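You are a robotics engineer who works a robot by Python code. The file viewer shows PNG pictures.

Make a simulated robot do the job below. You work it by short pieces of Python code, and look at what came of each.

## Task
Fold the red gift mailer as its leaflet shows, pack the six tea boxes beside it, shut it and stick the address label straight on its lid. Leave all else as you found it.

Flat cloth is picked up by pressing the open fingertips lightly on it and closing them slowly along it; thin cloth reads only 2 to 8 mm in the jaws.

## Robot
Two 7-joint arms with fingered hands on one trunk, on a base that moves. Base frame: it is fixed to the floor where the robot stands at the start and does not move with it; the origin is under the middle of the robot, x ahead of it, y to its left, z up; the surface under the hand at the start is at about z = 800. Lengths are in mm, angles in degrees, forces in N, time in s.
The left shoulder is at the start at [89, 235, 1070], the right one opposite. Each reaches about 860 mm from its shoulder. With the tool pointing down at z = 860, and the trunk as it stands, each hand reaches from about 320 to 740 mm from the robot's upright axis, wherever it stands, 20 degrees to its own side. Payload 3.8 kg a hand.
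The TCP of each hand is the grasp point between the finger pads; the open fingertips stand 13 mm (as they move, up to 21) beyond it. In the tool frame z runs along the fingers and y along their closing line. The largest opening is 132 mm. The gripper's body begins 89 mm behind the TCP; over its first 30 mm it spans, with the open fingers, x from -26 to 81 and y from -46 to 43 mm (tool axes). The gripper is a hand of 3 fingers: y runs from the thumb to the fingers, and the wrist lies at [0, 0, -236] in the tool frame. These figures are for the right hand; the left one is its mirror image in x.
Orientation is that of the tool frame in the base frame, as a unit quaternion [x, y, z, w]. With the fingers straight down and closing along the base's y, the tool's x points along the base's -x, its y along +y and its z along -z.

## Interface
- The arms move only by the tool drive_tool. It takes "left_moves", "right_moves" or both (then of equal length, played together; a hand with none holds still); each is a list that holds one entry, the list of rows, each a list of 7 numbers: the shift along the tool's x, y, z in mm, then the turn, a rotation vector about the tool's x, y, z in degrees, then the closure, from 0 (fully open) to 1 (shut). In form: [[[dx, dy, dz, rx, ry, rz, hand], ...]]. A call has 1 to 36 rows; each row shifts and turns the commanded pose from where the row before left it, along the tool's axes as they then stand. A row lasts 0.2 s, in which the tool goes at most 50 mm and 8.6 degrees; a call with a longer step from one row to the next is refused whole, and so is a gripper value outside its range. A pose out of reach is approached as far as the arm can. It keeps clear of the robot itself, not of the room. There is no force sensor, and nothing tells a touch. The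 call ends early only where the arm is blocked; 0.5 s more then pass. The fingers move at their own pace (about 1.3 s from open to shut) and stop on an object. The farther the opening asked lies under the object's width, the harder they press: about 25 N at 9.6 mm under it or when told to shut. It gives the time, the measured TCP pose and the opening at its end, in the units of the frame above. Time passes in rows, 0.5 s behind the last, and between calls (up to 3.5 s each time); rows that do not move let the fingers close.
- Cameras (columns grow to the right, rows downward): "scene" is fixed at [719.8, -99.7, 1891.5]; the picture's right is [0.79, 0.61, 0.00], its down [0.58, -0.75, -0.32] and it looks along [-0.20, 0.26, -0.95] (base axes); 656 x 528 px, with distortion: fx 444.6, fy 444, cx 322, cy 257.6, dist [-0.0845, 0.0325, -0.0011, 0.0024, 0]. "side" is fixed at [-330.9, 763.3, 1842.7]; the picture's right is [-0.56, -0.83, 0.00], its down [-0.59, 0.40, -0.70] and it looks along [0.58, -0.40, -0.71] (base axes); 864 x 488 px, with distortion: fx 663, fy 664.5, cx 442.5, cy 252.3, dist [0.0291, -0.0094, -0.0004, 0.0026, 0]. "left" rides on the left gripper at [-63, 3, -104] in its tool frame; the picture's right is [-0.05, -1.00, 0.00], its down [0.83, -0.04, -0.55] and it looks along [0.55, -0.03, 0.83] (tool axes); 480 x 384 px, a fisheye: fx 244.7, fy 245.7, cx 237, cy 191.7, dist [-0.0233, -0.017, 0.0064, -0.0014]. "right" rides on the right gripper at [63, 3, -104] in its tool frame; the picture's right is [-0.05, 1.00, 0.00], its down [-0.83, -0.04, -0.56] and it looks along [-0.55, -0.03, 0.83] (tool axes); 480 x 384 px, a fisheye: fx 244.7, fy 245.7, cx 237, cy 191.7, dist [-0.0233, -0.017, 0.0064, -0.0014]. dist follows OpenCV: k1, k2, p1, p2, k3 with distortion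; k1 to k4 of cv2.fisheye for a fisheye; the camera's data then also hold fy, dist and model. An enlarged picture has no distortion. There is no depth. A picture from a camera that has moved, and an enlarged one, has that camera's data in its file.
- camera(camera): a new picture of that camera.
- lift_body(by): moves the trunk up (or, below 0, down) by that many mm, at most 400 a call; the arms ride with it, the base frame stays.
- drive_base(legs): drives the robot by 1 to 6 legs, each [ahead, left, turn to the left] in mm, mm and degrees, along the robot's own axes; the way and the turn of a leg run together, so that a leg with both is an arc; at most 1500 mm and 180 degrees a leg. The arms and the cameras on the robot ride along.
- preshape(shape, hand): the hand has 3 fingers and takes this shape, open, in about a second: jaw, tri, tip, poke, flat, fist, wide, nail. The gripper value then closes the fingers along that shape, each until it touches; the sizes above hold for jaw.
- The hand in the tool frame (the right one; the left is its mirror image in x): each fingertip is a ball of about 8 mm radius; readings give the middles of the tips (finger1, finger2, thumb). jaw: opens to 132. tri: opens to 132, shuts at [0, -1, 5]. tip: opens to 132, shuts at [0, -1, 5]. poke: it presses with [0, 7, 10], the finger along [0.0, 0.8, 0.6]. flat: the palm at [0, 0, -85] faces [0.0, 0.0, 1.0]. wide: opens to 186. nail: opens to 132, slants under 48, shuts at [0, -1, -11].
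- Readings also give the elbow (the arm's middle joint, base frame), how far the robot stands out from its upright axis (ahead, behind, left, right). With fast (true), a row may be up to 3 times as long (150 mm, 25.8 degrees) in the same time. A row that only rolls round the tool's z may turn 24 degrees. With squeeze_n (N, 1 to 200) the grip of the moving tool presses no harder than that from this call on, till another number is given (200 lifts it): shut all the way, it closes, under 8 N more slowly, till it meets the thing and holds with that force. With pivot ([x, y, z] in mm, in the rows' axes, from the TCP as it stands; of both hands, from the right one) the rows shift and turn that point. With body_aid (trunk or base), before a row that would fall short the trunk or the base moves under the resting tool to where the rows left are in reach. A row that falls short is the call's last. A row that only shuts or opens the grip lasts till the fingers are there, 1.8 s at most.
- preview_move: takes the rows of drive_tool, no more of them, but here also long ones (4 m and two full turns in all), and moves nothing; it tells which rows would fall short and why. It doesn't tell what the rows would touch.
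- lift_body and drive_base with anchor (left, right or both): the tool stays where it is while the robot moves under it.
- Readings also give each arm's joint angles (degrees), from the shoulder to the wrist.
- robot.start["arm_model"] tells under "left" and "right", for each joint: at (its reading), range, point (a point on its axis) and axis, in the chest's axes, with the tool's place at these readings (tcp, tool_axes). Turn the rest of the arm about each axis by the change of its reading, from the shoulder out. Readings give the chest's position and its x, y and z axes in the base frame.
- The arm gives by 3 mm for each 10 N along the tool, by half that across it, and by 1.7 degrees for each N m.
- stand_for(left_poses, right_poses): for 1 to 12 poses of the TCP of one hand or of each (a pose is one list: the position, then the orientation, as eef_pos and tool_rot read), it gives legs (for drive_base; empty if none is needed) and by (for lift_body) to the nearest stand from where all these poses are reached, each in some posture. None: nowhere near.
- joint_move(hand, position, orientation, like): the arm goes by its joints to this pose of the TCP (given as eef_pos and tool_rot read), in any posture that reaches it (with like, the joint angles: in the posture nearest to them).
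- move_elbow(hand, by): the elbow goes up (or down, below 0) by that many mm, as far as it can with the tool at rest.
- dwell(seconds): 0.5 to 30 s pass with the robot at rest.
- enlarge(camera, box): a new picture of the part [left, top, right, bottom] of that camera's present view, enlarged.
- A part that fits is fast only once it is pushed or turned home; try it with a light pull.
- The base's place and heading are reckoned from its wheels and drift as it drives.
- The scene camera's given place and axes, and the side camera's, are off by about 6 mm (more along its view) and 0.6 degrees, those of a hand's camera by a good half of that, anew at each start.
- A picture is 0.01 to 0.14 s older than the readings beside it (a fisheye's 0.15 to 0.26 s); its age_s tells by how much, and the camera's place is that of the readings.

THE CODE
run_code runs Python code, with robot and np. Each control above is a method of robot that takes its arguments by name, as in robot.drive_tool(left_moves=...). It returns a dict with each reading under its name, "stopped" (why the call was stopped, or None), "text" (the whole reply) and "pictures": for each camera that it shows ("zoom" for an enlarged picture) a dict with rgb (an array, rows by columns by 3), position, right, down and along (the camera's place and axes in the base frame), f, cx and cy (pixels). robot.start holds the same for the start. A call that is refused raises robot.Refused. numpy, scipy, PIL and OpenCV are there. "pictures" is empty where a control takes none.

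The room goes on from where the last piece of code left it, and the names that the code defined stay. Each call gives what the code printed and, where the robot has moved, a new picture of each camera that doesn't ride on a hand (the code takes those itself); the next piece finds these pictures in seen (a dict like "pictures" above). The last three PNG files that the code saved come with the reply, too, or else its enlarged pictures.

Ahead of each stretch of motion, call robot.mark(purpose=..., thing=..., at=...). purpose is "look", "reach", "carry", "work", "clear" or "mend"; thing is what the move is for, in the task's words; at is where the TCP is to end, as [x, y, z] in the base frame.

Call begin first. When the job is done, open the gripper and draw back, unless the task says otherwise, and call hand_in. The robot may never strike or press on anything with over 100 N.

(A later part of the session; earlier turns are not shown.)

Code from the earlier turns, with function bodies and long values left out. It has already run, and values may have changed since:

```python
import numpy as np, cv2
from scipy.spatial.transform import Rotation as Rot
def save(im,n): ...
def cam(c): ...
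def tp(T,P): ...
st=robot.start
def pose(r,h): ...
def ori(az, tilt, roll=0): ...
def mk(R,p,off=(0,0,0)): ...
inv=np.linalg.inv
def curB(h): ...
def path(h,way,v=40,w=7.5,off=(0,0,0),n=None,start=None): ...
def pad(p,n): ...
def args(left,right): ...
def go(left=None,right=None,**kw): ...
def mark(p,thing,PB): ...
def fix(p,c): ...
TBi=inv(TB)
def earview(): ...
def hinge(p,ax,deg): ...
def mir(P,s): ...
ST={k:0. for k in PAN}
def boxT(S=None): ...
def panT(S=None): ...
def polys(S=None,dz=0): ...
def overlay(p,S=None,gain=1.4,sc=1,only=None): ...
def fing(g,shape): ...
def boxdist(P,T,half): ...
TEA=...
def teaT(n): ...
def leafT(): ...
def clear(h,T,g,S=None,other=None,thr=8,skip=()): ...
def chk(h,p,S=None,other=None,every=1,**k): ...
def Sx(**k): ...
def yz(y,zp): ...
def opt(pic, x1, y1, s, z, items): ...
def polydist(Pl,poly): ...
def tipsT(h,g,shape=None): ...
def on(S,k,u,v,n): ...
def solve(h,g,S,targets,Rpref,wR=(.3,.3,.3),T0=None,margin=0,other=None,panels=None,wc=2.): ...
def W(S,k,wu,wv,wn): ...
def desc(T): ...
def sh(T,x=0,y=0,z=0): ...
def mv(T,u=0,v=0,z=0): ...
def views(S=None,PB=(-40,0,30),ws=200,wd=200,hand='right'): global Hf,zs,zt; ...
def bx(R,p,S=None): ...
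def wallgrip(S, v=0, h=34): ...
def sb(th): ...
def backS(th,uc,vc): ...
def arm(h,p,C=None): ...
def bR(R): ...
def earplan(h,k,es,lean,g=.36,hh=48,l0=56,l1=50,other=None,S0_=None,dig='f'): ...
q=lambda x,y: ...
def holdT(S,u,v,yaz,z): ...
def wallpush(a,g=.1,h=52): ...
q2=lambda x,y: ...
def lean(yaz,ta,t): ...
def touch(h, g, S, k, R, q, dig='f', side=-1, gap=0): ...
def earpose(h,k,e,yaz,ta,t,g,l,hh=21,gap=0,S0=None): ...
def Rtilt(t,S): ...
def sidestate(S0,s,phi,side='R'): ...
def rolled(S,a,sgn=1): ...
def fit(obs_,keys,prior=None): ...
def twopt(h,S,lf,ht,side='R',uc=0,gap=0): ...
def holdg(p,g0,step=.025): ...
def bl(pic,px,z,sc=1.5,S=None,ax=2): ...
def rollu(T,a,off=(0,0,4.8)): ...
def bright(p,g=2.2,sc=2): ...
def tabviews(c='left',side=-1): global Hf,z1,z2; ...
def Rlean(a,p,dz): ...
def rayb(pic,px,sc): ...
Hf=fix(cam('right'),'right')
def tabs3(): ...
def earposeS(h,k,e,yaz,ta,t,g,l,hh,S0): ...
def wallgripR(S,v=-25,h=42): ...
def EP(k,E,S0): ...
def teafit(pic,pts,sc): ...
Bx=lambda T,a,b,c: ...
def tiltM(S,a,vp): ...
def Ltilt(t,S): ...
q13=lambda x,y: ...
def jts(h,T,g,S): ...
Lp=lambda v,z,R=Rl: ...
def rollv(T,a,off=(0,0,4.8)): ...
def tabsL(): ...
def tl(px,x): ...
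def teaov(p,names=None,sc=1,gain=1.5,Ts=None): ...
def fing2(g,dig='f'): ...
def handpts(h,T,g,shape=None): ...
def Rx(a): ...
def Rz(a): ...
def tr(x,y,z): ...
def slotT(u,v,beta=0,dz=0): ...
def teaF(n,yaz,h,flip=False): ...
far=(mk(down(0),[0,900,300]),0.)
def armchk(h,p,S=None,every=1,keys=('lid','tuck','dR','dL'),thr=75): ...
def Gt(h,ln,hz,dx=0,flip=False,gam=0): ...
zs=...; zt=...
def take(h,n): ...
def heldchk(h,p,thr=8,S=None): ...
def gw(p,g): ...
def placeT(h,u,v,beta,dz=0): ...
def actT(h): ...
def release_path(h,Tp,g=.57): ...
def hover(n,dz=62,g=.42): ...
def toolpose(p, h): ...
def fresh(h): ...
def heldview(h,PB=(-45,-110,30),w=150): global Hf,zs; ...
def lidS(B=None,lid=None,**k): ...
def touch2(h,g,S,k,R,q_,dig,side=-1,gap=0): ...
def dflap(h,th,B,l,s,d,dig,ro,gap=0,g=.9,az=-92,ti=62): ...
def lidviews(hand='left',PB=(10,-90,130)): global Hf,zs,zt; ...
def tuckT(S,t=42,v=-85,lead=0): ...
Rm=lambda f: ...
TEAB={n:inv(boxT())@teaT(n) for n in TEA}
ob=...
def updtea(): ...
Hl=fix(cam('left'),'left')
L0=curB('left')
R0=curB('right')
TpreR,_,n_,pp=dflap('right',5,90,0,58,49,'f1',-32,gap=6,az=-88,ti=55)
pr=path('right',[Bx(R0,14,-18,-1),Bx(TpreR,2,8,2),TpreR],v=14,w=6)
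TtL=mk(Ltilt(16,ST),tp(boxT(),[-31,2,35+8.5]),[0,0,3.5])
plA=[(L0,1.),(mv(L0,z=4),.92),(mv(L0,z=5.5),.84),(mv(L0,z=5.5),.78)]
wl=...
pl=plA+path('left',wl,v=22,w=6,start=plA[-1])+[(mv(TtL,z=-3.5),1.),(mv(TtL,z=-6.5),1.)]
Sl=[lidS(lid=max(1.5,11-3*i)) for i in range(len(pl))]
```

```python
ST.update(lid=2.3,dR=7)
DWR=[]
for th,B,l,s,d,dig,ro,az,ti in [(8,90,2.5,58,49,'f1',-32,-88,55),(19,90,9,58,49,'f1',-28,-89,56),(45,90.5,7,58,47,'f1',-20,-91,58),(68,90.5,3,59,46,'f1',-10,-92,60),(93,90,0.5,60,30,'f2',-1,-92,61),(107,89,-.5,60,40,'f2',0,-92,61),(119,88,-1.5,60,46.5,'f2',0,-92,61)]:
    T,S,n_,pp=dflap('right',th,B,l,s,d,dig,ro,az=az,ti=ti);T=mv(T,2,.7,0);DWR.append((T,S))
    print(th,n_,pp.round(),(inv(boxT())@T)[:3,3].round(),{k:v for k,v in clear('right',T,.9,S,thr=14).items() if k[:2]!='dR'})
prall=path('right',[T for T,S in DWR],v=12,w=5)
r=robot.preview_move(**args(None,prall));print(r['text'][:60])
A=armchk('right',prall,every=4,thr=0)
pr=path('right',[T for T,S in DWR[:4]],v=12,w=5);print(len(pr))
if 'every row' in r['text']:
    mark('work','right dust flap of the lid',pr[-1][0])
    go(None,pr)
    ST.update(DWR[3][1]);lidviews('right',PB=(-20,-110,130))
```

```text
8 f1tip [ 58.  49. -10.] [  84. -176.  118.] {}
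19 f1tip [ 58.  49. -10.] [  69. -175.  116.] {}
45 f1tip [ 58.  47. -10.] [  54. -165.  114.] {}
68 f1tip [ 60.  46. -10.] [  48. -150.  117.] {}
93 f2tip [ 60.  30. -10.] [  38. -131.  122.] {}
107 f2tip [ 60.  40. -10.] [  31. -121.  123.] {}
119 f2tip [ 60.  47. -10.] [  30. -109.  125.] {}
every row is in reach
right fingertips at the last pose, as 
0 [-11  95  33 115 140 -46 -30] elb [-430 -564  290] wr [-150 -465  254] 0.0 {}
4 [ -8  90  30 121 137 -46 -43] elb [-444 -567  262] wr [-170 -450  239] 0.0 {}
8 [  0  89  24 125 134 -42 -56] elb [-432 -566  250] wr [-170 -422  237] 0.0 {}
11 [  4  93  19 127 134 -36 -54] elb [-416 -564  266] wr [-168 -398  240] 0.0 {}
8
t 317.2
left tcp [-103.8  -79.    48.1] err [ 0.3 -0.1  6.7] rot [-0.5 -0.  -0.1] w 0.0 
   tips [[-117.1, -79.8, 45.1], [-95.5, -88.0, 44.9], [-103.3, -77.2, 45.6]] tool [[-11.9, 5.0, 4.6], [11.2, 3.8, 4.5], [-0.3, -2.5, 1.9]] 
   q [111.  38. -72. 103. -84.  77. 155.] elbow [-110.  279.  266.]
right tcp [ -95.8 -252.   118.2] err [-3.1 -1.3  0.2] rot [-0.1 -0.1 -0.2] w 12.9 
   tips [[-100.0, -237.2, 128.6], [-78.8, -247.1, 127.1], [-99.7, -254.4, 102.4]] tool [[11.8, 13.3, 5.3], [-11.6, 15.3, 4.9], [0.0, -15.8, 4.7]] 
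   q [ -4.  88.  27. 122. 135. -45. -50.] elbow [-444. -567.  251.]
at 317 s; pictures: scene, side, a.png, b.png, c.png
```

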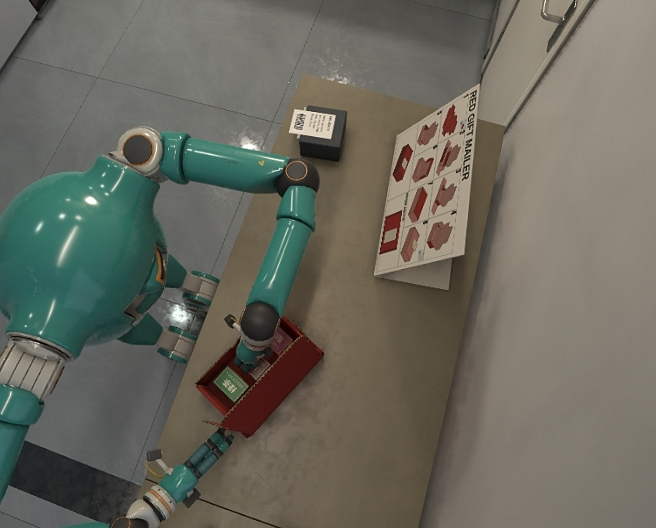

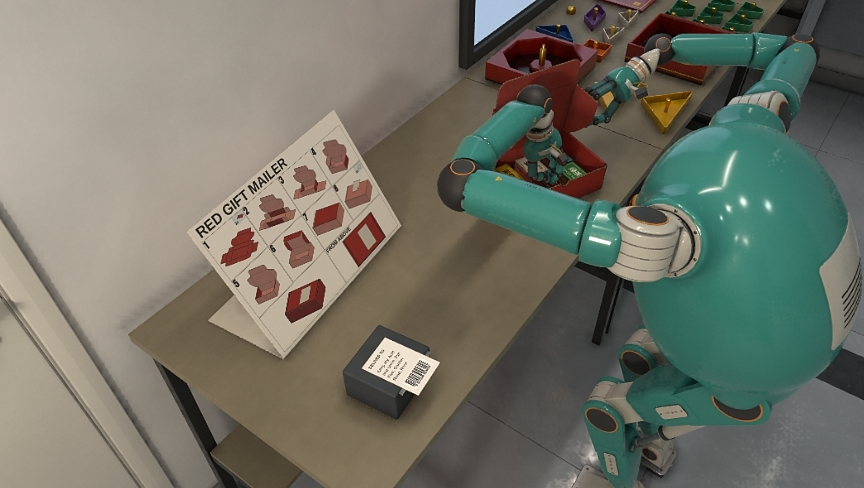

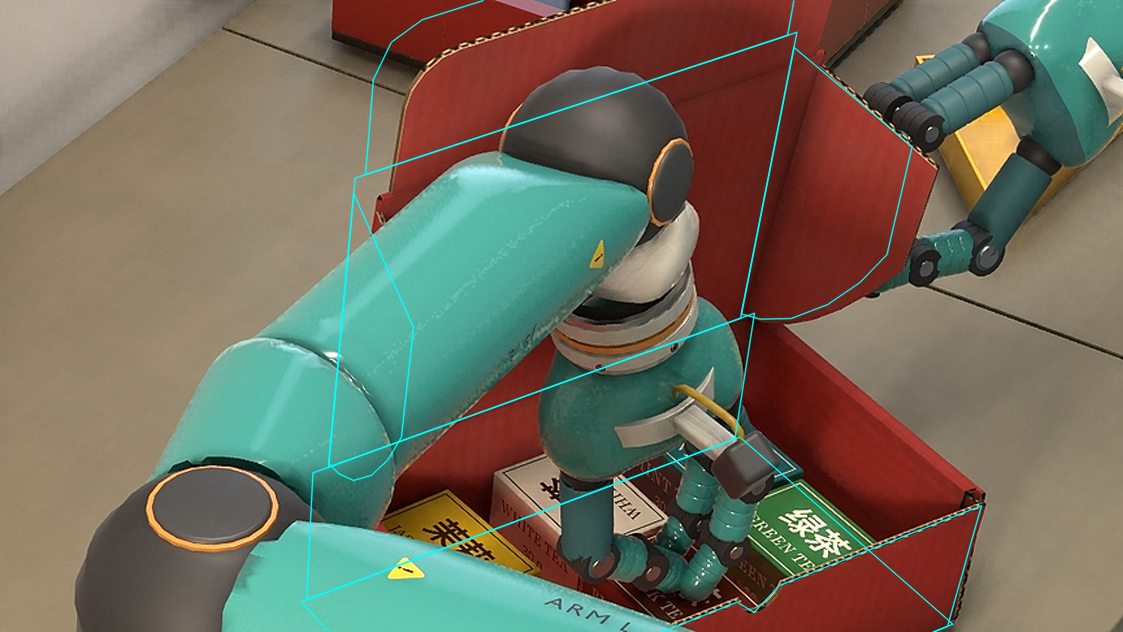

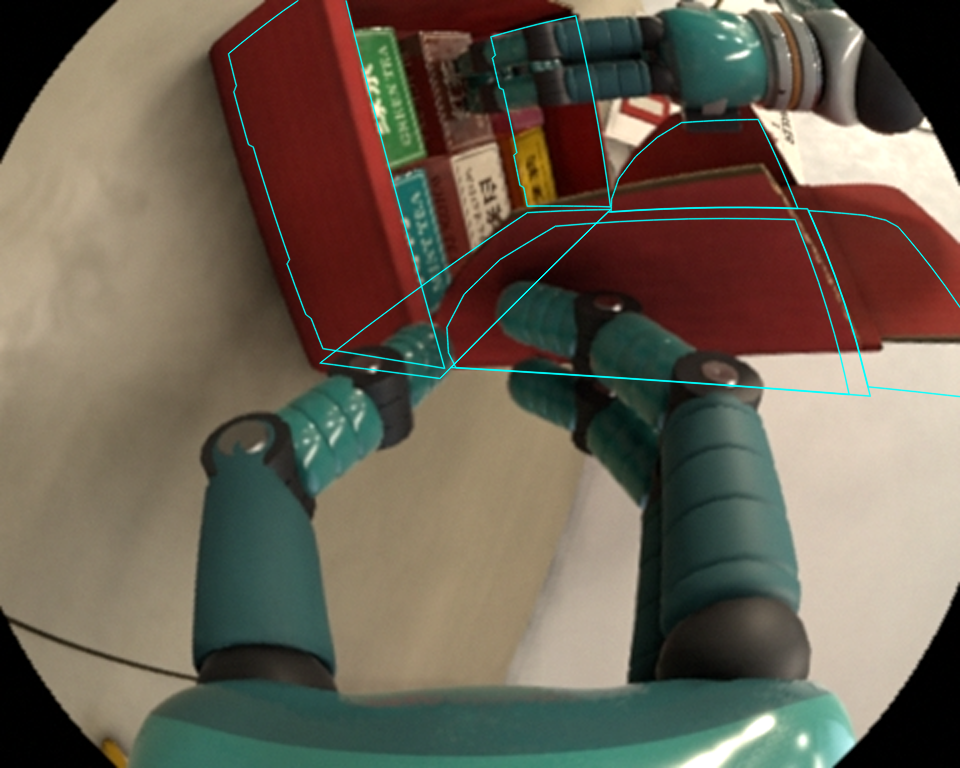

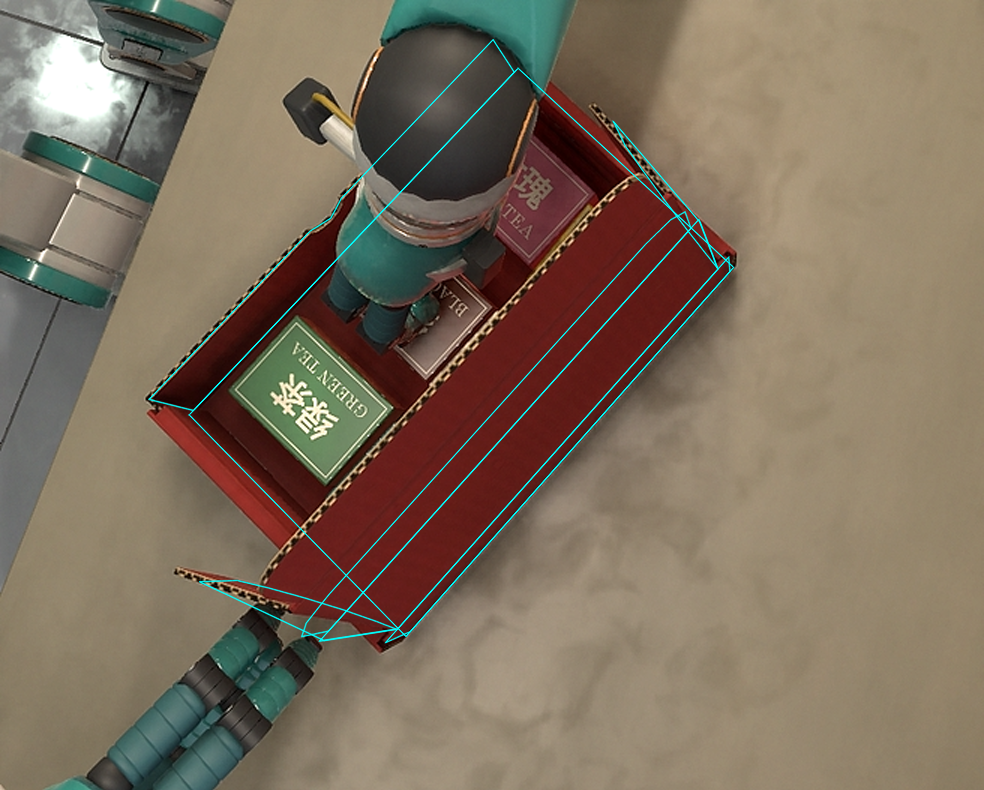

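```python
DWR2=[]
for th,B,l,s,d,dig,ro,az,ti in [(78,90.3,7,60,44,'f1',-6,-92,61),(93,90,4,60,30,'f2',-1,-92,61),(107,89.5,2,60,40,'f2',0,-92,61),(119,89,.5,60,46.5,'f2',0,-92,61)]:
    T,S,n_,pp=dflap('right',th,B,l,s,d,dig,ro,az=az,ti=ti);T=mv(T,2.3,1.2,0);DWR2.append((T,S))
    print(th,n_,pp.round(),(inv(boxT())@T)[:3,3].round(),{k:v for k,v in clear('right',T,.9,S,thr=14).items() if k[:2]!='dR'})
pr=path('right',[T for T,S in DWR2],v=10,w=5);print(len(pr))
mark('work','right dust flap of the lid',pr[-1][0])
go(None,pr)
ST.update(B=90,lid=4,dR=122);lidviews('right',PB=(-20,-110,130))
```

```text
78 f1tip [ 60.  44. -10.] [  44. -141.  115.] {}
93 f2tip [ 60.  30. -10.] [  35. -131.  120.] {}
107 f2tip [ 60.  40. -10.] [  28. -120.  121.] {}
119 f2tip [ 60.  47. -10.] [  26. -109.  122.] {}
7
t 319.1
left tcp [-103.6  -79.1   48.1] err [ 0.5 -0.2  6.7] rot [-0.5 -0.  -0.1] w 0.0 
   tips [[-117.0, -80.0, 45.1], [-95.3, -88.1, 44.9], [-103.2, -77.3, 45.6]] tool [[-11.9, 5.0, 4.6], [11.2, 3.8, 4.5], [-0.3, -2.5, 1.9]] 
   q [111.  38. -72. 103. -84.  77. 155.] elbow [-109.  280.  265.]
right tcp [ -99.6 -204.3  124.6] err [-3.2 -0.3  1.3] rot [0.4 0.1 0.3] w 14.0 
   tips [[-106.6, -190.2, 135.4], [-84.3, -198.2, 134.4], [-100.9, -207.5, 108.5]] tool [[11.7, 14.5, 4.1], [-12.0, 14.0, 5.1], [0.0, -15.8, 4.7]] 
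   q [  2.  92.  20. 128. 134. -36. -54.] elbow [-421. -568.  262.]
at 319 s; pictures: scene, side, a.png, b.png, c.png
```

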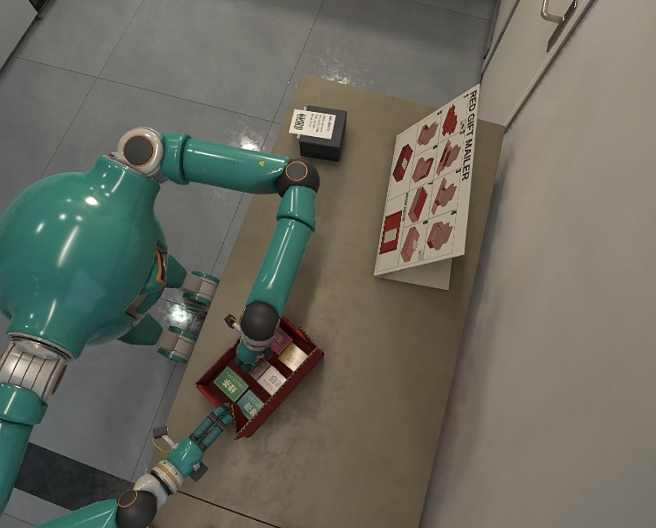

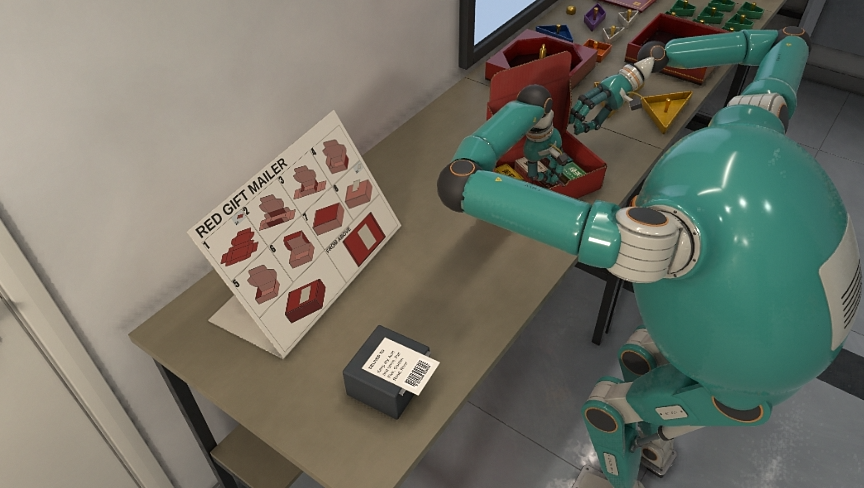

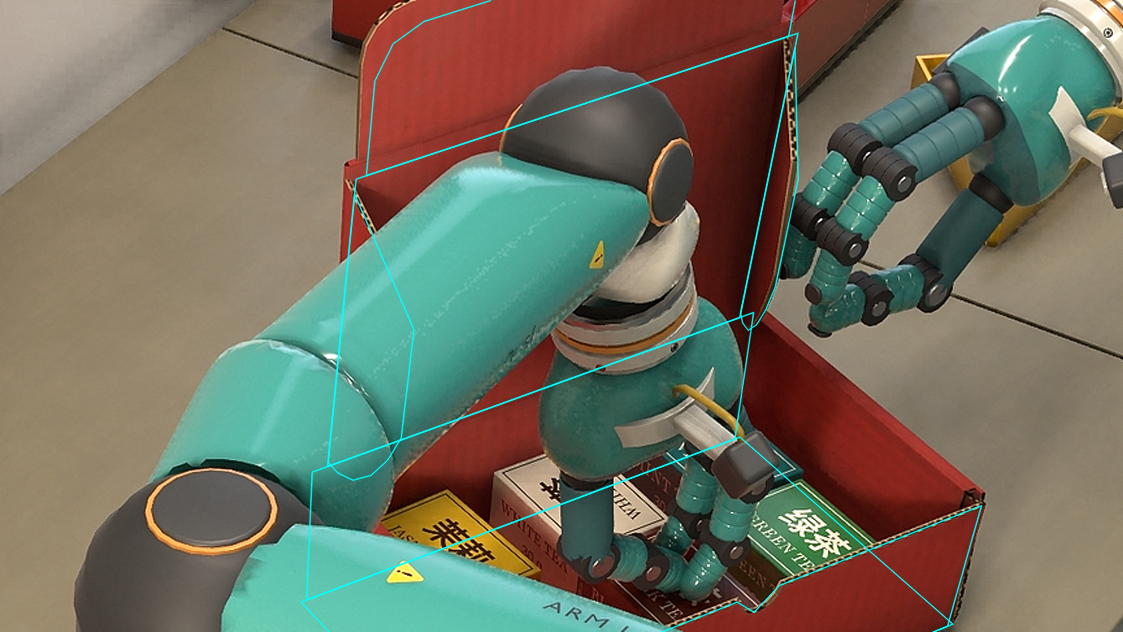

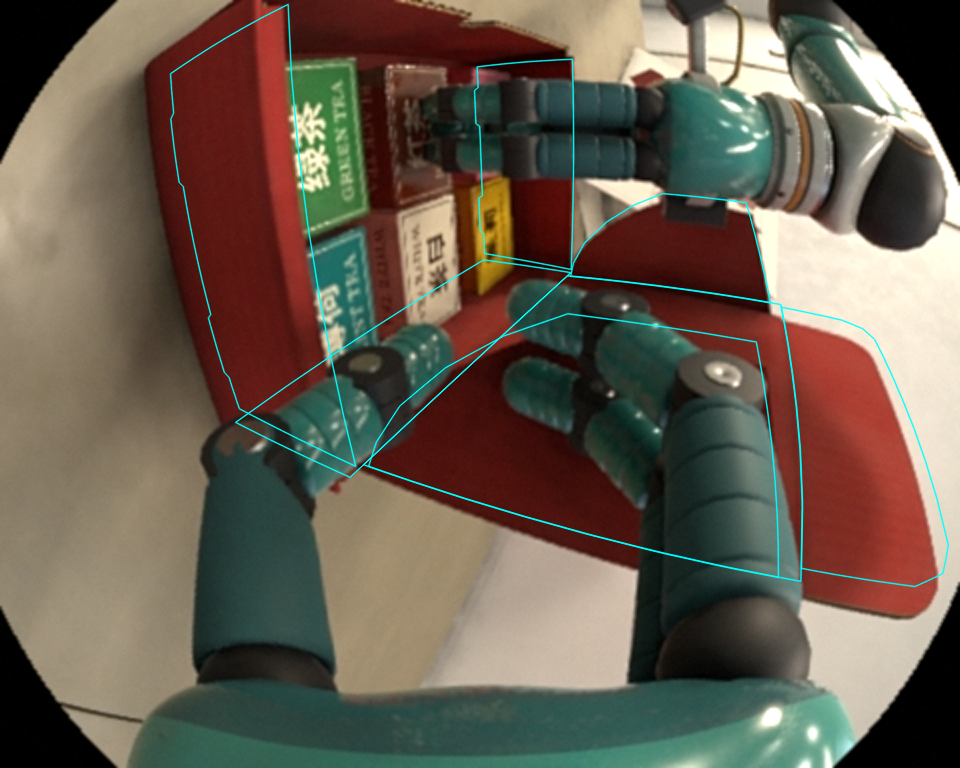

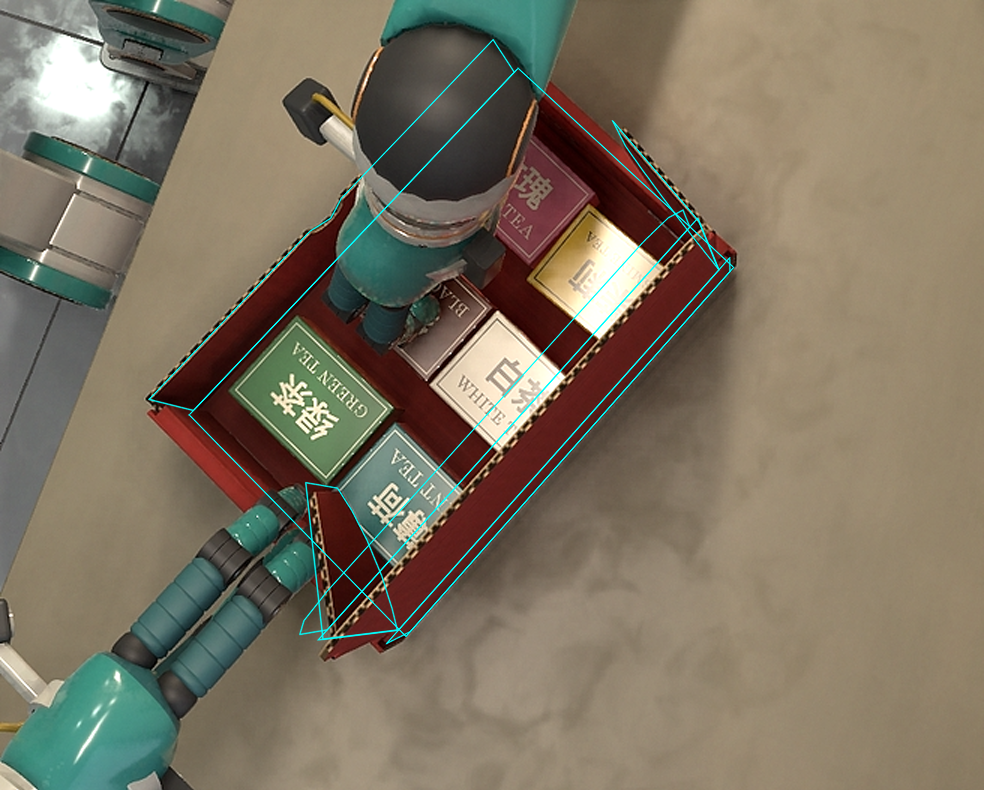

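```python
ob=[(zt,'F',(-151.7,-120.2,-1.1),q(148,399)),(zt,'SR',(-79.8,-197,-2.2),q(149,411)),(zt,'SR',(79.8,-197,-2.2),q(384,653)),(zt,'SL',(79.8,197,-2.2),q(737,253)),(zt,'lid',(306.6,-112.2,-1.1),q(325,659)),(zt,'dR',(277,-175.5,-1.1),q(313,492)),(zt,'dL',(277,175.5,-1.1),q(624,130)),
(zs,'F',(-151.7,-120.2,-1.1),q13(984,504)),(zs,'lid',(306.6,112.2,-1.1),q13(346,163)),(zs,'SR',(79.8,-197,-2.2),q13(762,309)),(Hf,'dL',(277,175.5),q2(742,201))]
fit(ob,['u','v','yaw','F','lid','dR','dL']);updtea()
Sfit=dict(ST);ST.update(B=90,lid=2,dR=79)
def backstop(v,z,az,ti,ro,gap=.5,S=None):
    S=S or ST;R=bR(ori(az,ti,ro));T=mk(R,tp(boxT(),[79.8+1.1+8+gap,v,z]),tipsT('right',.9)['f1']);return T
for v,z,az,ti,ro in [(-45,52,92,52,32),(-30,52,105,48,30),(-20,52,112,45,25),(-35,52,100,50,40)]:
    T=backstop(v,z,az,ti,ro);print((v,az,ti,ro),desc(T),clear('right',T,.9,other=far,thr=14))
    print('   ',[a for a in arm('right',path('right',[T],v=60,w=10))[-1]])
def tuckP(al,th,lead,t=45,v=-10,B=90):
    S=lidS(B,al-(B-90),tuck=th);Tk=panT(S)['tuck'];vv=boxT(S)[:3,1]
    R=yz(Tk[:3,2],-Tk[:3,0]);R=Rot.from_rotvec(-vv*np.radians(lead)).as_matrix()@R
    return mk(R,tp(Tk,[306.6+t,v,-1.1]),[0,-.5,4.6]),S
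FW=[tuckP(*a) for a in [(2,0,18),(6,15,15),(8,35,7),(8,60,-6),(8,87,-22)]]
pth=path('left',[mv(curB('left'),z=120),FW[0][0]],v=60,w=10)+[(T,1) for T,S in FW]
for a,(T,S) in zip(arm('left',pth)[-5:],FW): print(desc(T),a[0],a[1],a[2],'wr',tp(T,[0,0,-236]).round(),{k:v for k,v in clear('left',T,.97,S,other=far,thr=12).items() if k[:4]!='tuck'})
```

```text
{'u': -75.6, 'v': -95.1, 'yaw': -23.6, 'F': 85.6, 'lid': 2.6, 'dR': 123.6, 'dL': 81.8} res [-0.2  0.1 -0.6  3.  -2.6  1.3  0.6 -0.2  1.4 -3.7 -0.3 -1.  -1.5 -2.3 -0.8  0.7  1.   3.1 -0.1 -1.8  3.9  6.4]
(-45, 92, 52, 32) tcp [ -15. -188.   41.] tilt 52 toward 68 yaz 23 {'B:f1tip': -0.6, 'B:f1d': 1.3, 'B:f1m': 5.3, 'B:thtip': -6.2, 'B:thd': -9.0, 'B:thm': -10.9, 'B:thp': -3.0, 'lid:f1d': 5.4, 'lid:f1m': 5.2, 'lid:f1p': 6.6, 'lid:palm': 8.1, 'eBR:thm': -2.3, 'eBR:thp': -10.8, 'SR:thm': 0.7, 'SR:thp': -11.2, 'SR:palm': 12.9, 'TR:thp': 5.5, 'IR:thm': -7.5, 'IR:thp': -11.2, 'dR:f1p': 9.4, 'dR:thp': 13.6, 'dR:palm': 7.8, 'dR:cam': -12.4, 'mint:thtip': 1.1, 'mint:thd': -2.9, 'mint:thm': -8.7, 'mint:thp': 4.9}
    [array([ 50.,  84., -29., 115., 112., -41.,  -9.]), array([-322., -540.,  213.]), np.float64(0.0)]
(-30, 105, 48, 30) tcp [  -5. -175.   42.] tilt 48 toward 81 yaz 41 {'B:f1tip': -0.6, 'B:f1d': 1.4, 'B:f1m': 5.8, 'B:thtip': 0.3, 'B:thd': -0.1, 'B:thm': -2.4, 'B:thp': -4.9, 'lid:f1d': 5.6, 'lid:f1m': 5.6, 'lid:thp': 7.4, 'lid:palm': 11.8, 'lid:cam': 0.9, 'eBR:thm': 12.1, 'eBR:thp': 4.1, 'SR:thp': 5.8, 'TR:thp': 11.9, 'IR:thm': 10.8, 'IR:thp': 4.3, 'dR:thp': 9.7, 'dR:palm': 12.7, 'dR:cam': -19.0, 'mint:thtip': 7.6, 'mint:thd': 7.2, 'mint:thm': 5.4, 'mint:thp': 4.4}
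    [array([ 61.,  75., -31., 105., 114., -59., -21.]), array([-280., -515.,  189.]), np.float64(0.0)]
(-20, 112, 45, 25) tcp [   2. -166.   43.] tilt 45 toward 88 yaz 55 {'B:f1tip': -0.6, 'B:f1d': 1.0, 'B:f1m': 4.5, 'B:thtip': 6.4, 'B:thd': 7.0, 'B:thm': 7.3, 'B:thp': 9.8, 'lid:f1d': 4.4, 'lid:f1m': 4.2, 'lid:f1p': 13.9, 'lid:cam': -9.1, 'dR:cam': -14.8, 'white:f1tip': 13.8}
    [array([ 66.,  70., -33.,  99., 112., -69., -30.]), array([-252., -495.,  179.]), np.float64(0.0)]
(-35, 100, 50, 40) tcp [ -12. -179.   41.] tilt 50 toward 76 yaz 24 {'B:f1tip': -0.6, 'B:f1d': 1.9, 'B:f1m': 7.8, 'B:thtip': -7.6, 'B:thd': -9.0, 'B:thm': -11.0, 'B:thp': -9.9, 'B:palm': 13.4, 'lid:f1d': 7.5, 'lid:f1m': 7.8, 'lid:thp': 3.3, 'lid:palm': 6.9, 'lid:cam': 4.7, 'eBR:thm': 6.2, 'eBR:thp': -10.3, 'SR:thm': 9.2, 'SR:thp': -10.6, 'SR:palm': 10.3, 'TR:thp': -2.4, 'TR:palm': 11.7, 'IR:thm': 1.0, 'IR:thp': -10.7, 'dR:thp': 2.9, 'dR:palm': 6.9, 'dR:wrist': 13.7, 'dR:cam': -18.7, 'mint:thtip': -0.3, 'mint:thd': -3.0, 'mint:thm': -6.0, 'mint:thp': -1.5}
    [array([ 57.,  80., -32., 109., 115., -51.,  -8.]), array([-298., -528.,  202.]), np.float64(0.0)]
tcp [ -14. -133.  277.] tilt 20 toward -24 yaz 156 [139.  26. -65.  76. -89.  96.  58.] [-139.  179.  405.] 0.0 wr [ -88. -101.  499.] {}
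tcp [ -38. -122.  273.] tilt 36 toward -24 yaz 156 [ 136.   34.  -64.  101. -102.   91.   75.] [-132.  223.  400.] 0.1 wr [-165.  -67.  464.] {}
tcp [ -57. -114.  263.] tilt 50 toward -24 yaz 156 [ 134.   36.  -66.  118. -117.   92.   88.] [-128.  241.  390.] 0.0 wr [-223.  -42.  414.] {}
tcp [ -68. -109.  246.] tilt 62 toward -24 yaz 156 [ 131.   36.  -72.  129. -134.   96.   99.] [-123.  240.  373.] 0.0 wr [-259.  -26.  357.] {}
tcp [ -71. -108.  224.] tilt 73 toward -24 yaz 156 [ 128.   33.  -81.  135. -152.  101.  106.] [-116.  228.  350.] 0.0 wr [-278.  -17.  293.] {}
at 319 s; pictures: none, as the robot has not moved
```

```python
for v,z,az,ti,ro in [(-25,52,135,52,0),(-25,52,140,52,10),(-30,52,130,52,-5),(-30,50,145,55,20)]:
    T=backstop(v,z,az,ti,ro);print((v,az,ti,ro),desc(T),clear('right',T,.9,other=far,thr=14))
    print('   ',[a for a in arm('right',path('right',[T],v=60,w=10))[-1]])
def tuckP(al,th,lead,t=45,v=-15,B=90,psi=22):
    S=lidS(B,al-(B-90),tuck=th);Tk=panT(S)['tuck'];vv=boxT(S)[:3,1]
    R=yz(Tk[:3,2],-Tk[:3,0]*np.cos(np.radians(psi))-vv*np.sin(np.radians(psi)));R=Rot.from_rotvec(-vv*np.radians(lead)).as_matrix()@R
    return mk(R,tp(Tk,[306.6+t,v,-1.1]),[0,-.5,4.6]),S
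FW=[tuckP(*a) for a in [(2,0,14),(5,15,14),(7,35,6),(7,60,-6),(6,86,-22)]]
pth=path('left',[mv(curB('left'),z=120),FW[0][0]],v=60,w=10)+[(T,1) for T,S in FW]
for a,(T,S) in zip(arm('left',pth)[-5:],FW): print(desc(T),a[0],a[1],a[2],'wr',tp(T,[0,0,-236]).round(),{k:v for k,v in clear('left',T,.97,S,other=far,thr=12).items() if k[:4]!='tuck' or k[-3:]!='tip'})
```

```text
(-25, 135, 52, 0) tcp [  12. -162.   44.] tilt 52 toward 111 yaz 111 {'B:f1tip': -0.6, 'B:f1d': 0.1, 'B:f1m': 1.2, 'lid:f1d': 1.7, 'lid:f1m': 0.6, 'lid:f1p': 12.1, 'white:f1tip': 13.8}
    [array([ 75.,  57., -33.,  75., 119., -92., -81.]), array([-199., -437.,  158.]), np.float64(0.0)]
(-25, 140, 52, 10) tcp [  11. -163.   43.] tilt 52 toward 116 yaz 100 {'B:f1tip': -0.6, 'B:f1d': 0.7, 'B:f1m': 3.3, 'lid:f1d': 3.4, 'lid:f1m': 2.8, 'white:f1tip': 13.8}
    [array([ 78.,  55., -36.,  70., 119., -96., -76.]), array([-188., -425.,  162.]), np.float64(0.0)]
(-30, 130, 52, -5) tcp [  11. -167.   45.] tilt 52 toward 106 yaz 114 {'B:f1tip': -0.6, 'B:f1d': -0.3, 'B:f1m': -0.2, 'lid:f1d': 0.7, 'lid:f1m': -0.8, 'lid:f1p': 8.8}
    [array([ 72.,  59., -31.,  79., 119., -88., -82.]), array([-214., -452.,  155.]), np.float64(0.0)]
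(-30, 145, 55, 20) tcp [   7. -168.   39.] tilt 55 toward 121 yaz 89 {'B:f1tip': -0.6, 'B:f1d': 1.4, 'B:f1m': 5.8, 'lid:f1d': 6.3, 'lid:f1m': 5.8, 'white:f1tip': 12.7}
    [array([  80.,   53.,  -37.,   64.,  121., -102.,  -72.]), array([-180., -413.,  161.]), np.float64(0.0)]
tcp [ -15. -136.  277.] tilt 27 toward -79 yaz 156 [128.  32. -54.  78. -82.  88.  52.] [-118.  225.  357.] 0.0 wr [-35. -31. 487.] {'tuck:f1d': 5.1, 'tuck:f2d': 7.3, 'tuck:thd': 2.3, 'tuck:thm': 3.5}
tcp [ -36. -127.  273.] tilt 40 toward -59 yaz 156 [122.  40. -52. 103. -97.  79.  62.] [-117.  278.  336.] 0.1 wr [-113.    3.  455.] {'tuck:f1d': 5.1, 'tuck:f2d': 7.3, 'tuck:thd': 2.3, 'tuck:thm': 3.5}
tcp [ -55. -119.  263.] tilt 52 toward -52 yaz 156 [ 117.   44.  -52.  120. -114.   75.   71.] [-119.  306.  313.] 0.0 wr [-169.   28.  410.] {'tuck:f1d': 5.5, 'tuck:f2d': 6.5, 'tuck:thd': 3.4, 'tuck:thm': 6.5}
tcp [ -66. -114.  247.] tilt 63 toward -48 yaz 156 [ 110.   45.  -54.  132. -135.   75.   77.] [-120.  320.  277.] 0.0 wr [-206.   44.  353.] {'tuck:f1d': 5.6, 'tuck:f2d': 4.7, 'tuck:thd': 4.4, 'tuck:thm': 10.4}
tcp [ -68. -113.  227.] tilt 72 toward -47 yaz 156 [ 103.   44.  -59.  137. -153.   74.   79.] [-123.  326.  240.] 0.0 wr [-221.   50.  302.] {'tuck:f1d': 4.7, 'tuck:f1m': 8.3, 'tuck:f2d': 1.3, 'tuck:f2m': 7.5, 'tuck:thd': 4.9}
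at 319 s; pictures: none, as the robot has not moved
```

```python
L0=curB('left');R0=curB('right')
Tbs=mv(backstop(-25,52,136,47,14,gap=1),2,.3,0);print(desc(Tbs),clear('right',Tbs,.9,other=far,thr=10))
TbsW=Bx(Tbs,8,0,0)
wr=[Bx(R0,1,-24,0),Bx(R0,6,-54,0),mk(bR(ori(100,55,8)),tp(boxT(),[95,-178,110])),mk(bR(ori(122,50,12)),tp(boxT(),[128,-110,62])),Bx(Tbs,14,-14,2),Tbs]
pr=path('right',wr,v=26,w=7.5)
Sl=[lidS(dR=max(79,123-12*i)) for i in range(40)]
T0=FW[0][0]
plA=[(L0,1.)]*3+[(mv(L0,z=6),1.),(mv(L0,z=16),1.)]
wl=[(mk(bR(lean(255,-90,18)),tp(boxT(),[-28,2,110])),.92),(mk(bR(lean(215,-75,24)),tp(boxT(),[0,-8,260])),.76),(Bx(T0,-24,0,58),.7),(Bx(T0,-1,0,40),.7),(T0,.72)]
pl=plA+path('left',wl,v=34,w=7.5,start=plA[-1])
n=max(len(pl),len(pr));print(len(pl),len(pr));pl=pad(pl,n);pr=pad(pr,n)
chk('left',pl,Sl,other=pr,thr=10,skip=('black',));chk('right',pr,Sl,other=pl,thr=8)
A=armchk('right',pr,every=4,thr=0);A=armchk('left',pl,every=4,thr=70)
r=robot.preview_move(**args(pl+[(T,1) for T,S in FW[1:]],pad(pr,n+4)));print(r['text'][:300])
```

```text
tcp [  12. -165.   44.] tilt 47 toward 112 yaz 92 {'B:f1tip': 1.6, 'B:f1d': 2.7, 'B:f1m': 4.7, 'lid:f1d': 4.9, 'lid:f1m': 4.2}
22 14
13 {'B:f1tip': 1.6, 'B:f1d': 2.7, 'B:f1m': 4.7, 'lid:f1d': 4.9, 'lid:f1m': 4.2}
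14 {'B:f1tip': 1.6, 'B:f1d': 2.7, 'B:f1m': 4.7, 'lid:f1d': 4.9, 'lid:f1m': 4.2}
15 {'B:f1tip': 1.6, 'B:f1d': 2.7, 'B:f1m': 4.7, 'lid:f1d': 4.9, 'lid:f1m': 4.2}
16 {'B:f1tip': 1.6, 'B:f1d': 2.7, 'B:f1m': 4.7, 'lid:f1d': 4.9, 'lid:f1m': 4.2}
17 {'B:f1tip': 1.6, 'B:f1d': 2.7, 'B:f1m': 4.7, 'lid:f1d': 4.9, 'lid:f1m': 4.2}
18 {'B:f1tip': 1.6, 'B:f1d': 2.7, 'B:f1m': 4.7, 'lid:f1d': 4.9, 'lid:f1m': 4.2}
19 {'B:f1tip': 1.6, 'B:f1d': 2.7, 'B:f1m': 4.7, 'lid:f1d': 4.9, 'lid:f1m': 4.2}
20 {'B:f1tip': 1.6, 'B:f1d': 2.7, 'B:f1m': 4.7, 'lid:f1d': 4.9, 'lid:f1m': 4.2}
21 {'B:f1tip': 1.6, 'B:f1d': 2.7, 'B:f1m': 4.7, 'lid:f1d': 4.9, 'lid:f1m': 4.2}
0 [  0  90  23 128 133 -39 -54] elb [-429 -567  255] wr [-177 -406  238] 0.0 {}
4 [  6  90  20 110 140 -58 -62] elb [-418 -566  253] wr [-131 -481  245] 0.0 {}
8 [ 59  73 -21  87 124 -84 -62] elb [-278 -512  181] wr [   9 -438  218] 0.0 {}
12 [ 77  57 -33  75 114 -94 -66] elb [-196 -436  164] wr [  82 -332  205] 0.0 {}
16 [ 76  57 -33  77 114 -94 -65] elb [-197 -436  162] wr [  78 -325  205] 0.0 {}
20 [ 76  57 -33  77 114 -94 -65] elb [-197 -436  162] wr [  78 -325  205] 0.0 {}
21 [ 76  57 -33  77 114 -94 -65] elb [-197 -436  162] wr [  78 -325  205] 0.0 {}
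0 [111  37 -72 103 -85  77 155] elb [-111  278  263] wr [-78 -19 268] 0.0 {}
4 [113  38 -71 103 -83  78 155] elb [-111  278  273] wr [-78 -19 284] 0.0 {}
8 [118  39 -63  99 -75  84 129] elb [-112  275  309] wr [-69 -14 373] 0.0 {}
12 [125  38 -54  90 -72  90 100] elb [-118  261  350] wr [-65  -8 471] 0.0 {}
16 [130  35 -51  83 -75  93  70] elb [-124  242  377] wr [-68 -11 526] 0.0 {}
20 [129  31 -53  76 -81  89  51] elb [-120  221  363] wr [-35 -31 499] 0.0 {}
21 [127  31 -53  78 -82  88  52] elb [-118  225  356] wr [-35 -31 487] 0.0 {}
every row is in reach
left fingertips at the last pose, as now bent (base frame): [[597.0, -135.0, 1021.0], [587.0, -157.0, 1025.0], [593.0, -146.0, 1030.0]]
right fingertips at the last pose, as now bent (base frame): [[664.0, -164.0, 855.0], [684.0, -151.0, 851.0], [682.0, -178.0, 831.0]]
at 319 s; pictures: scene, side
```

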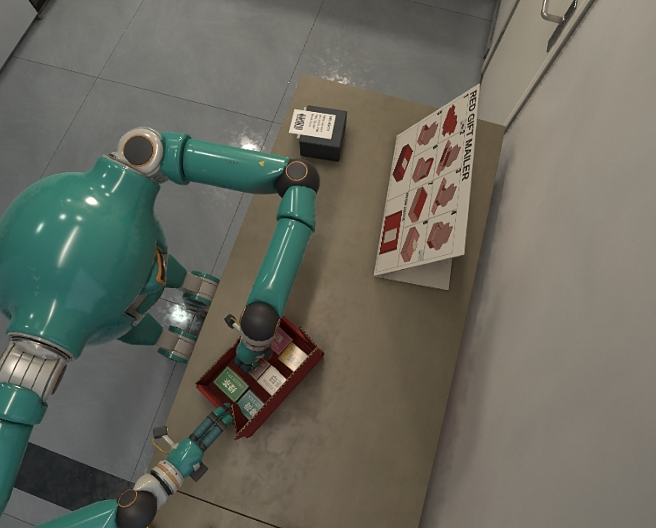

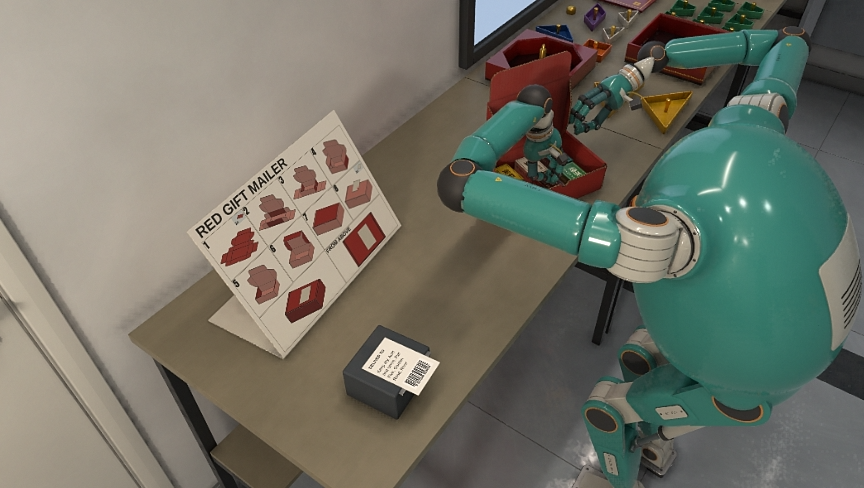

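```python
pr=pad(path('right',wr,v=26,w=7.5,n=19),len(pl))
mark('reach','tuck flap of the lid',T0)
go(pl,pr)
lidviews('left',PB=(-20,-110,190))
```

```text
t 324.0
left tcp [ -14.  -137.2  275.7] err [ 0.6 -1.  -1. ] rot [0.  0.1 0. ] w 35.2 
   tips [[-32.1, -119.5, 259.6], [-41.8, -139.6, 267.0], [11.8, -149.2, 279.6]] tool [[-11.7, 27.2, 5.0], [11.7, 26.0, 6.5], [-0.9, -28.4, 4.0]] 
   q [128.  32. -54.  78. -81.  88.  52.] elbow [-117.  229.  359.]
right tcp [  11.  -167.6   43.9] err [-1.1 -2.5  0.3] rot [-0.1 -0.1 -0.1] w 14.0 
   tips [[-1.8, -157.1, 53.4], [20.8, -150.7, 49.7], [10.2, -175.5, 29.5]] tool [[11.7, 14.5, 4.1], [-12.0, 15.7, 4.7], [0.0, -15.8, 4.7]] 
   q [ 76.  58. -34.  78. 115. -92. -65.] elbow [-199. -439.  165.]
at 324 s; pictures: scene, side, a.png, b.png, c.png
```

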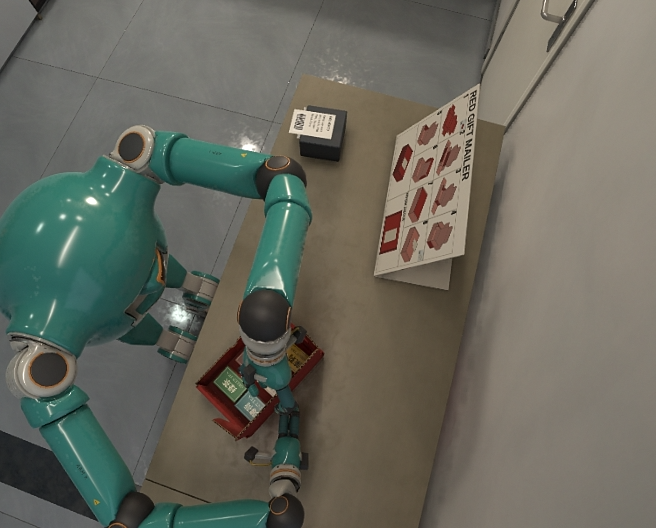

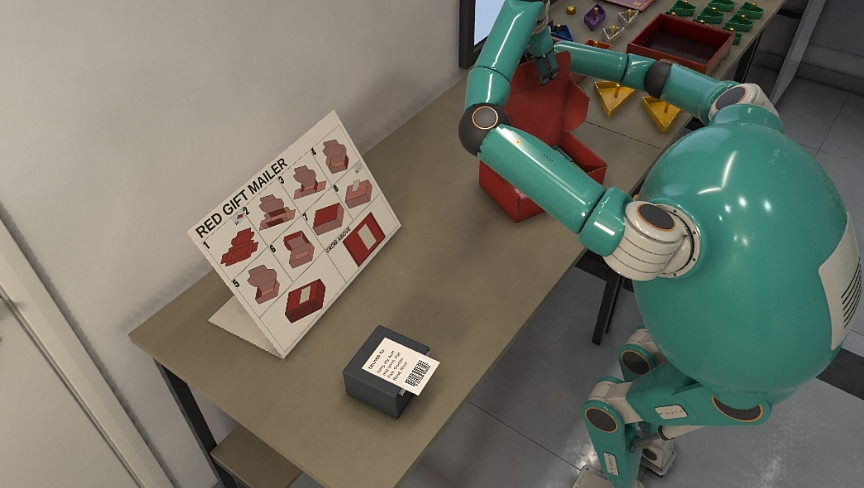

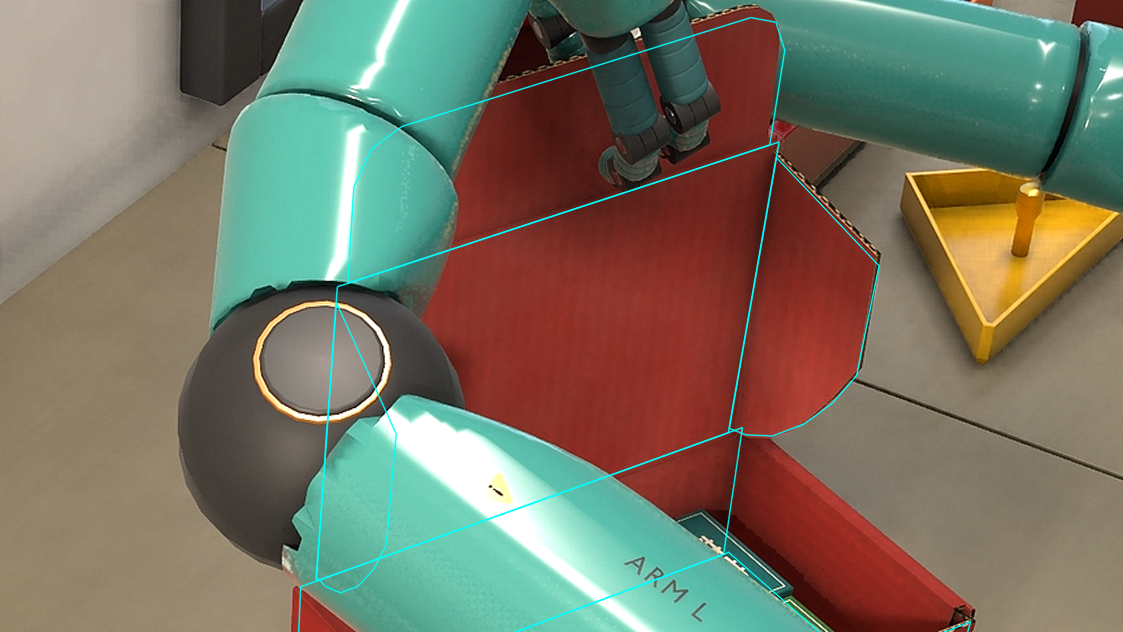

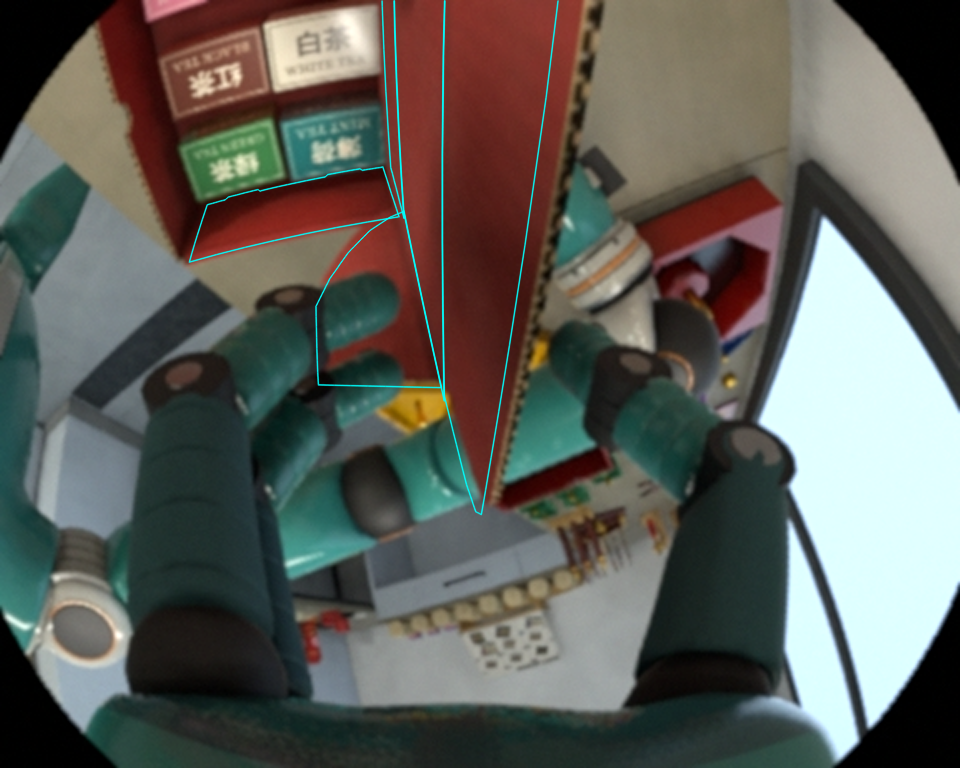

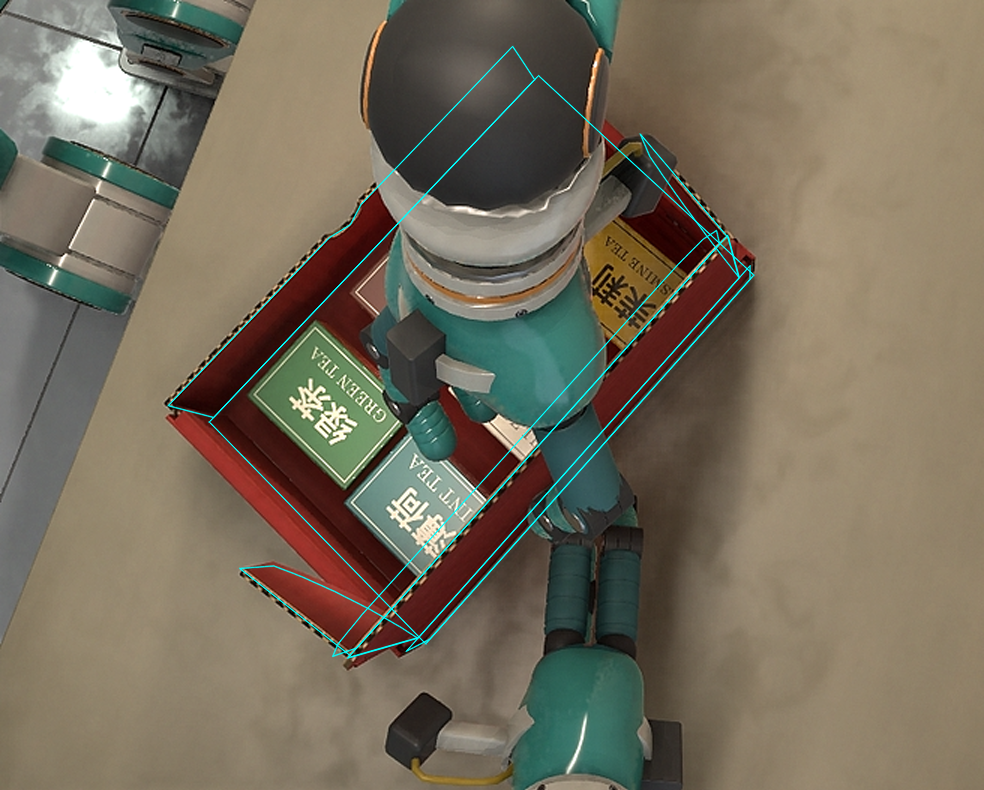

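```python
pl=[(T0,1.)]+path('left',[T for T,S in FW[1:]],v=12,w=6,start=(T0,1.))
print(len(pl))
mark('work','tuck flap of the lid',pl[-1][0])
go(pl)
ST.update(FW[-1][1]);lidviews('left',PB=(-40,-110,170))
```

```text
12
t 328.3
left tcp [ -71.7 -111.4  233.4] err [-4.1  1.6  5.9] rot [-0.3 -0.1 -0.3] w 0.8 
   tips [[-62.5, -105.0, 224.8], [-77.4, -122.4, 231.0], [-64.9, -116.9, 243.2]] tool [[-12.0, 6.1, 4.1], [11.4, 2.6, 4.7], [0.4, -12.0, 5.1]] 
   q [ 107.   46.  -62.  138. -152.   72.   83.] elbow [-124.  330.  266.]
right tcp [   8.9 -165.1   43.8] err [-3.2 -0.   0.2] rot [-0.1 -0.1 -0.1] w 14.0 
   tips [[-3.9, -154.7, 53.3], [18.7, -148.3, 49.6], [8.1, -173.1, 29.4]] tool [[11.7, 14.5, 4.1], [-12.0, 15.7, 4.7], [0.0, -15.8, 4.7]] 
   q [ 76.  58. -34.  78. 115. -92. -65.] elbow [-199. -439.  165.]
at 328 s; pictures: scene, side, a.png, b.png, c.png
```

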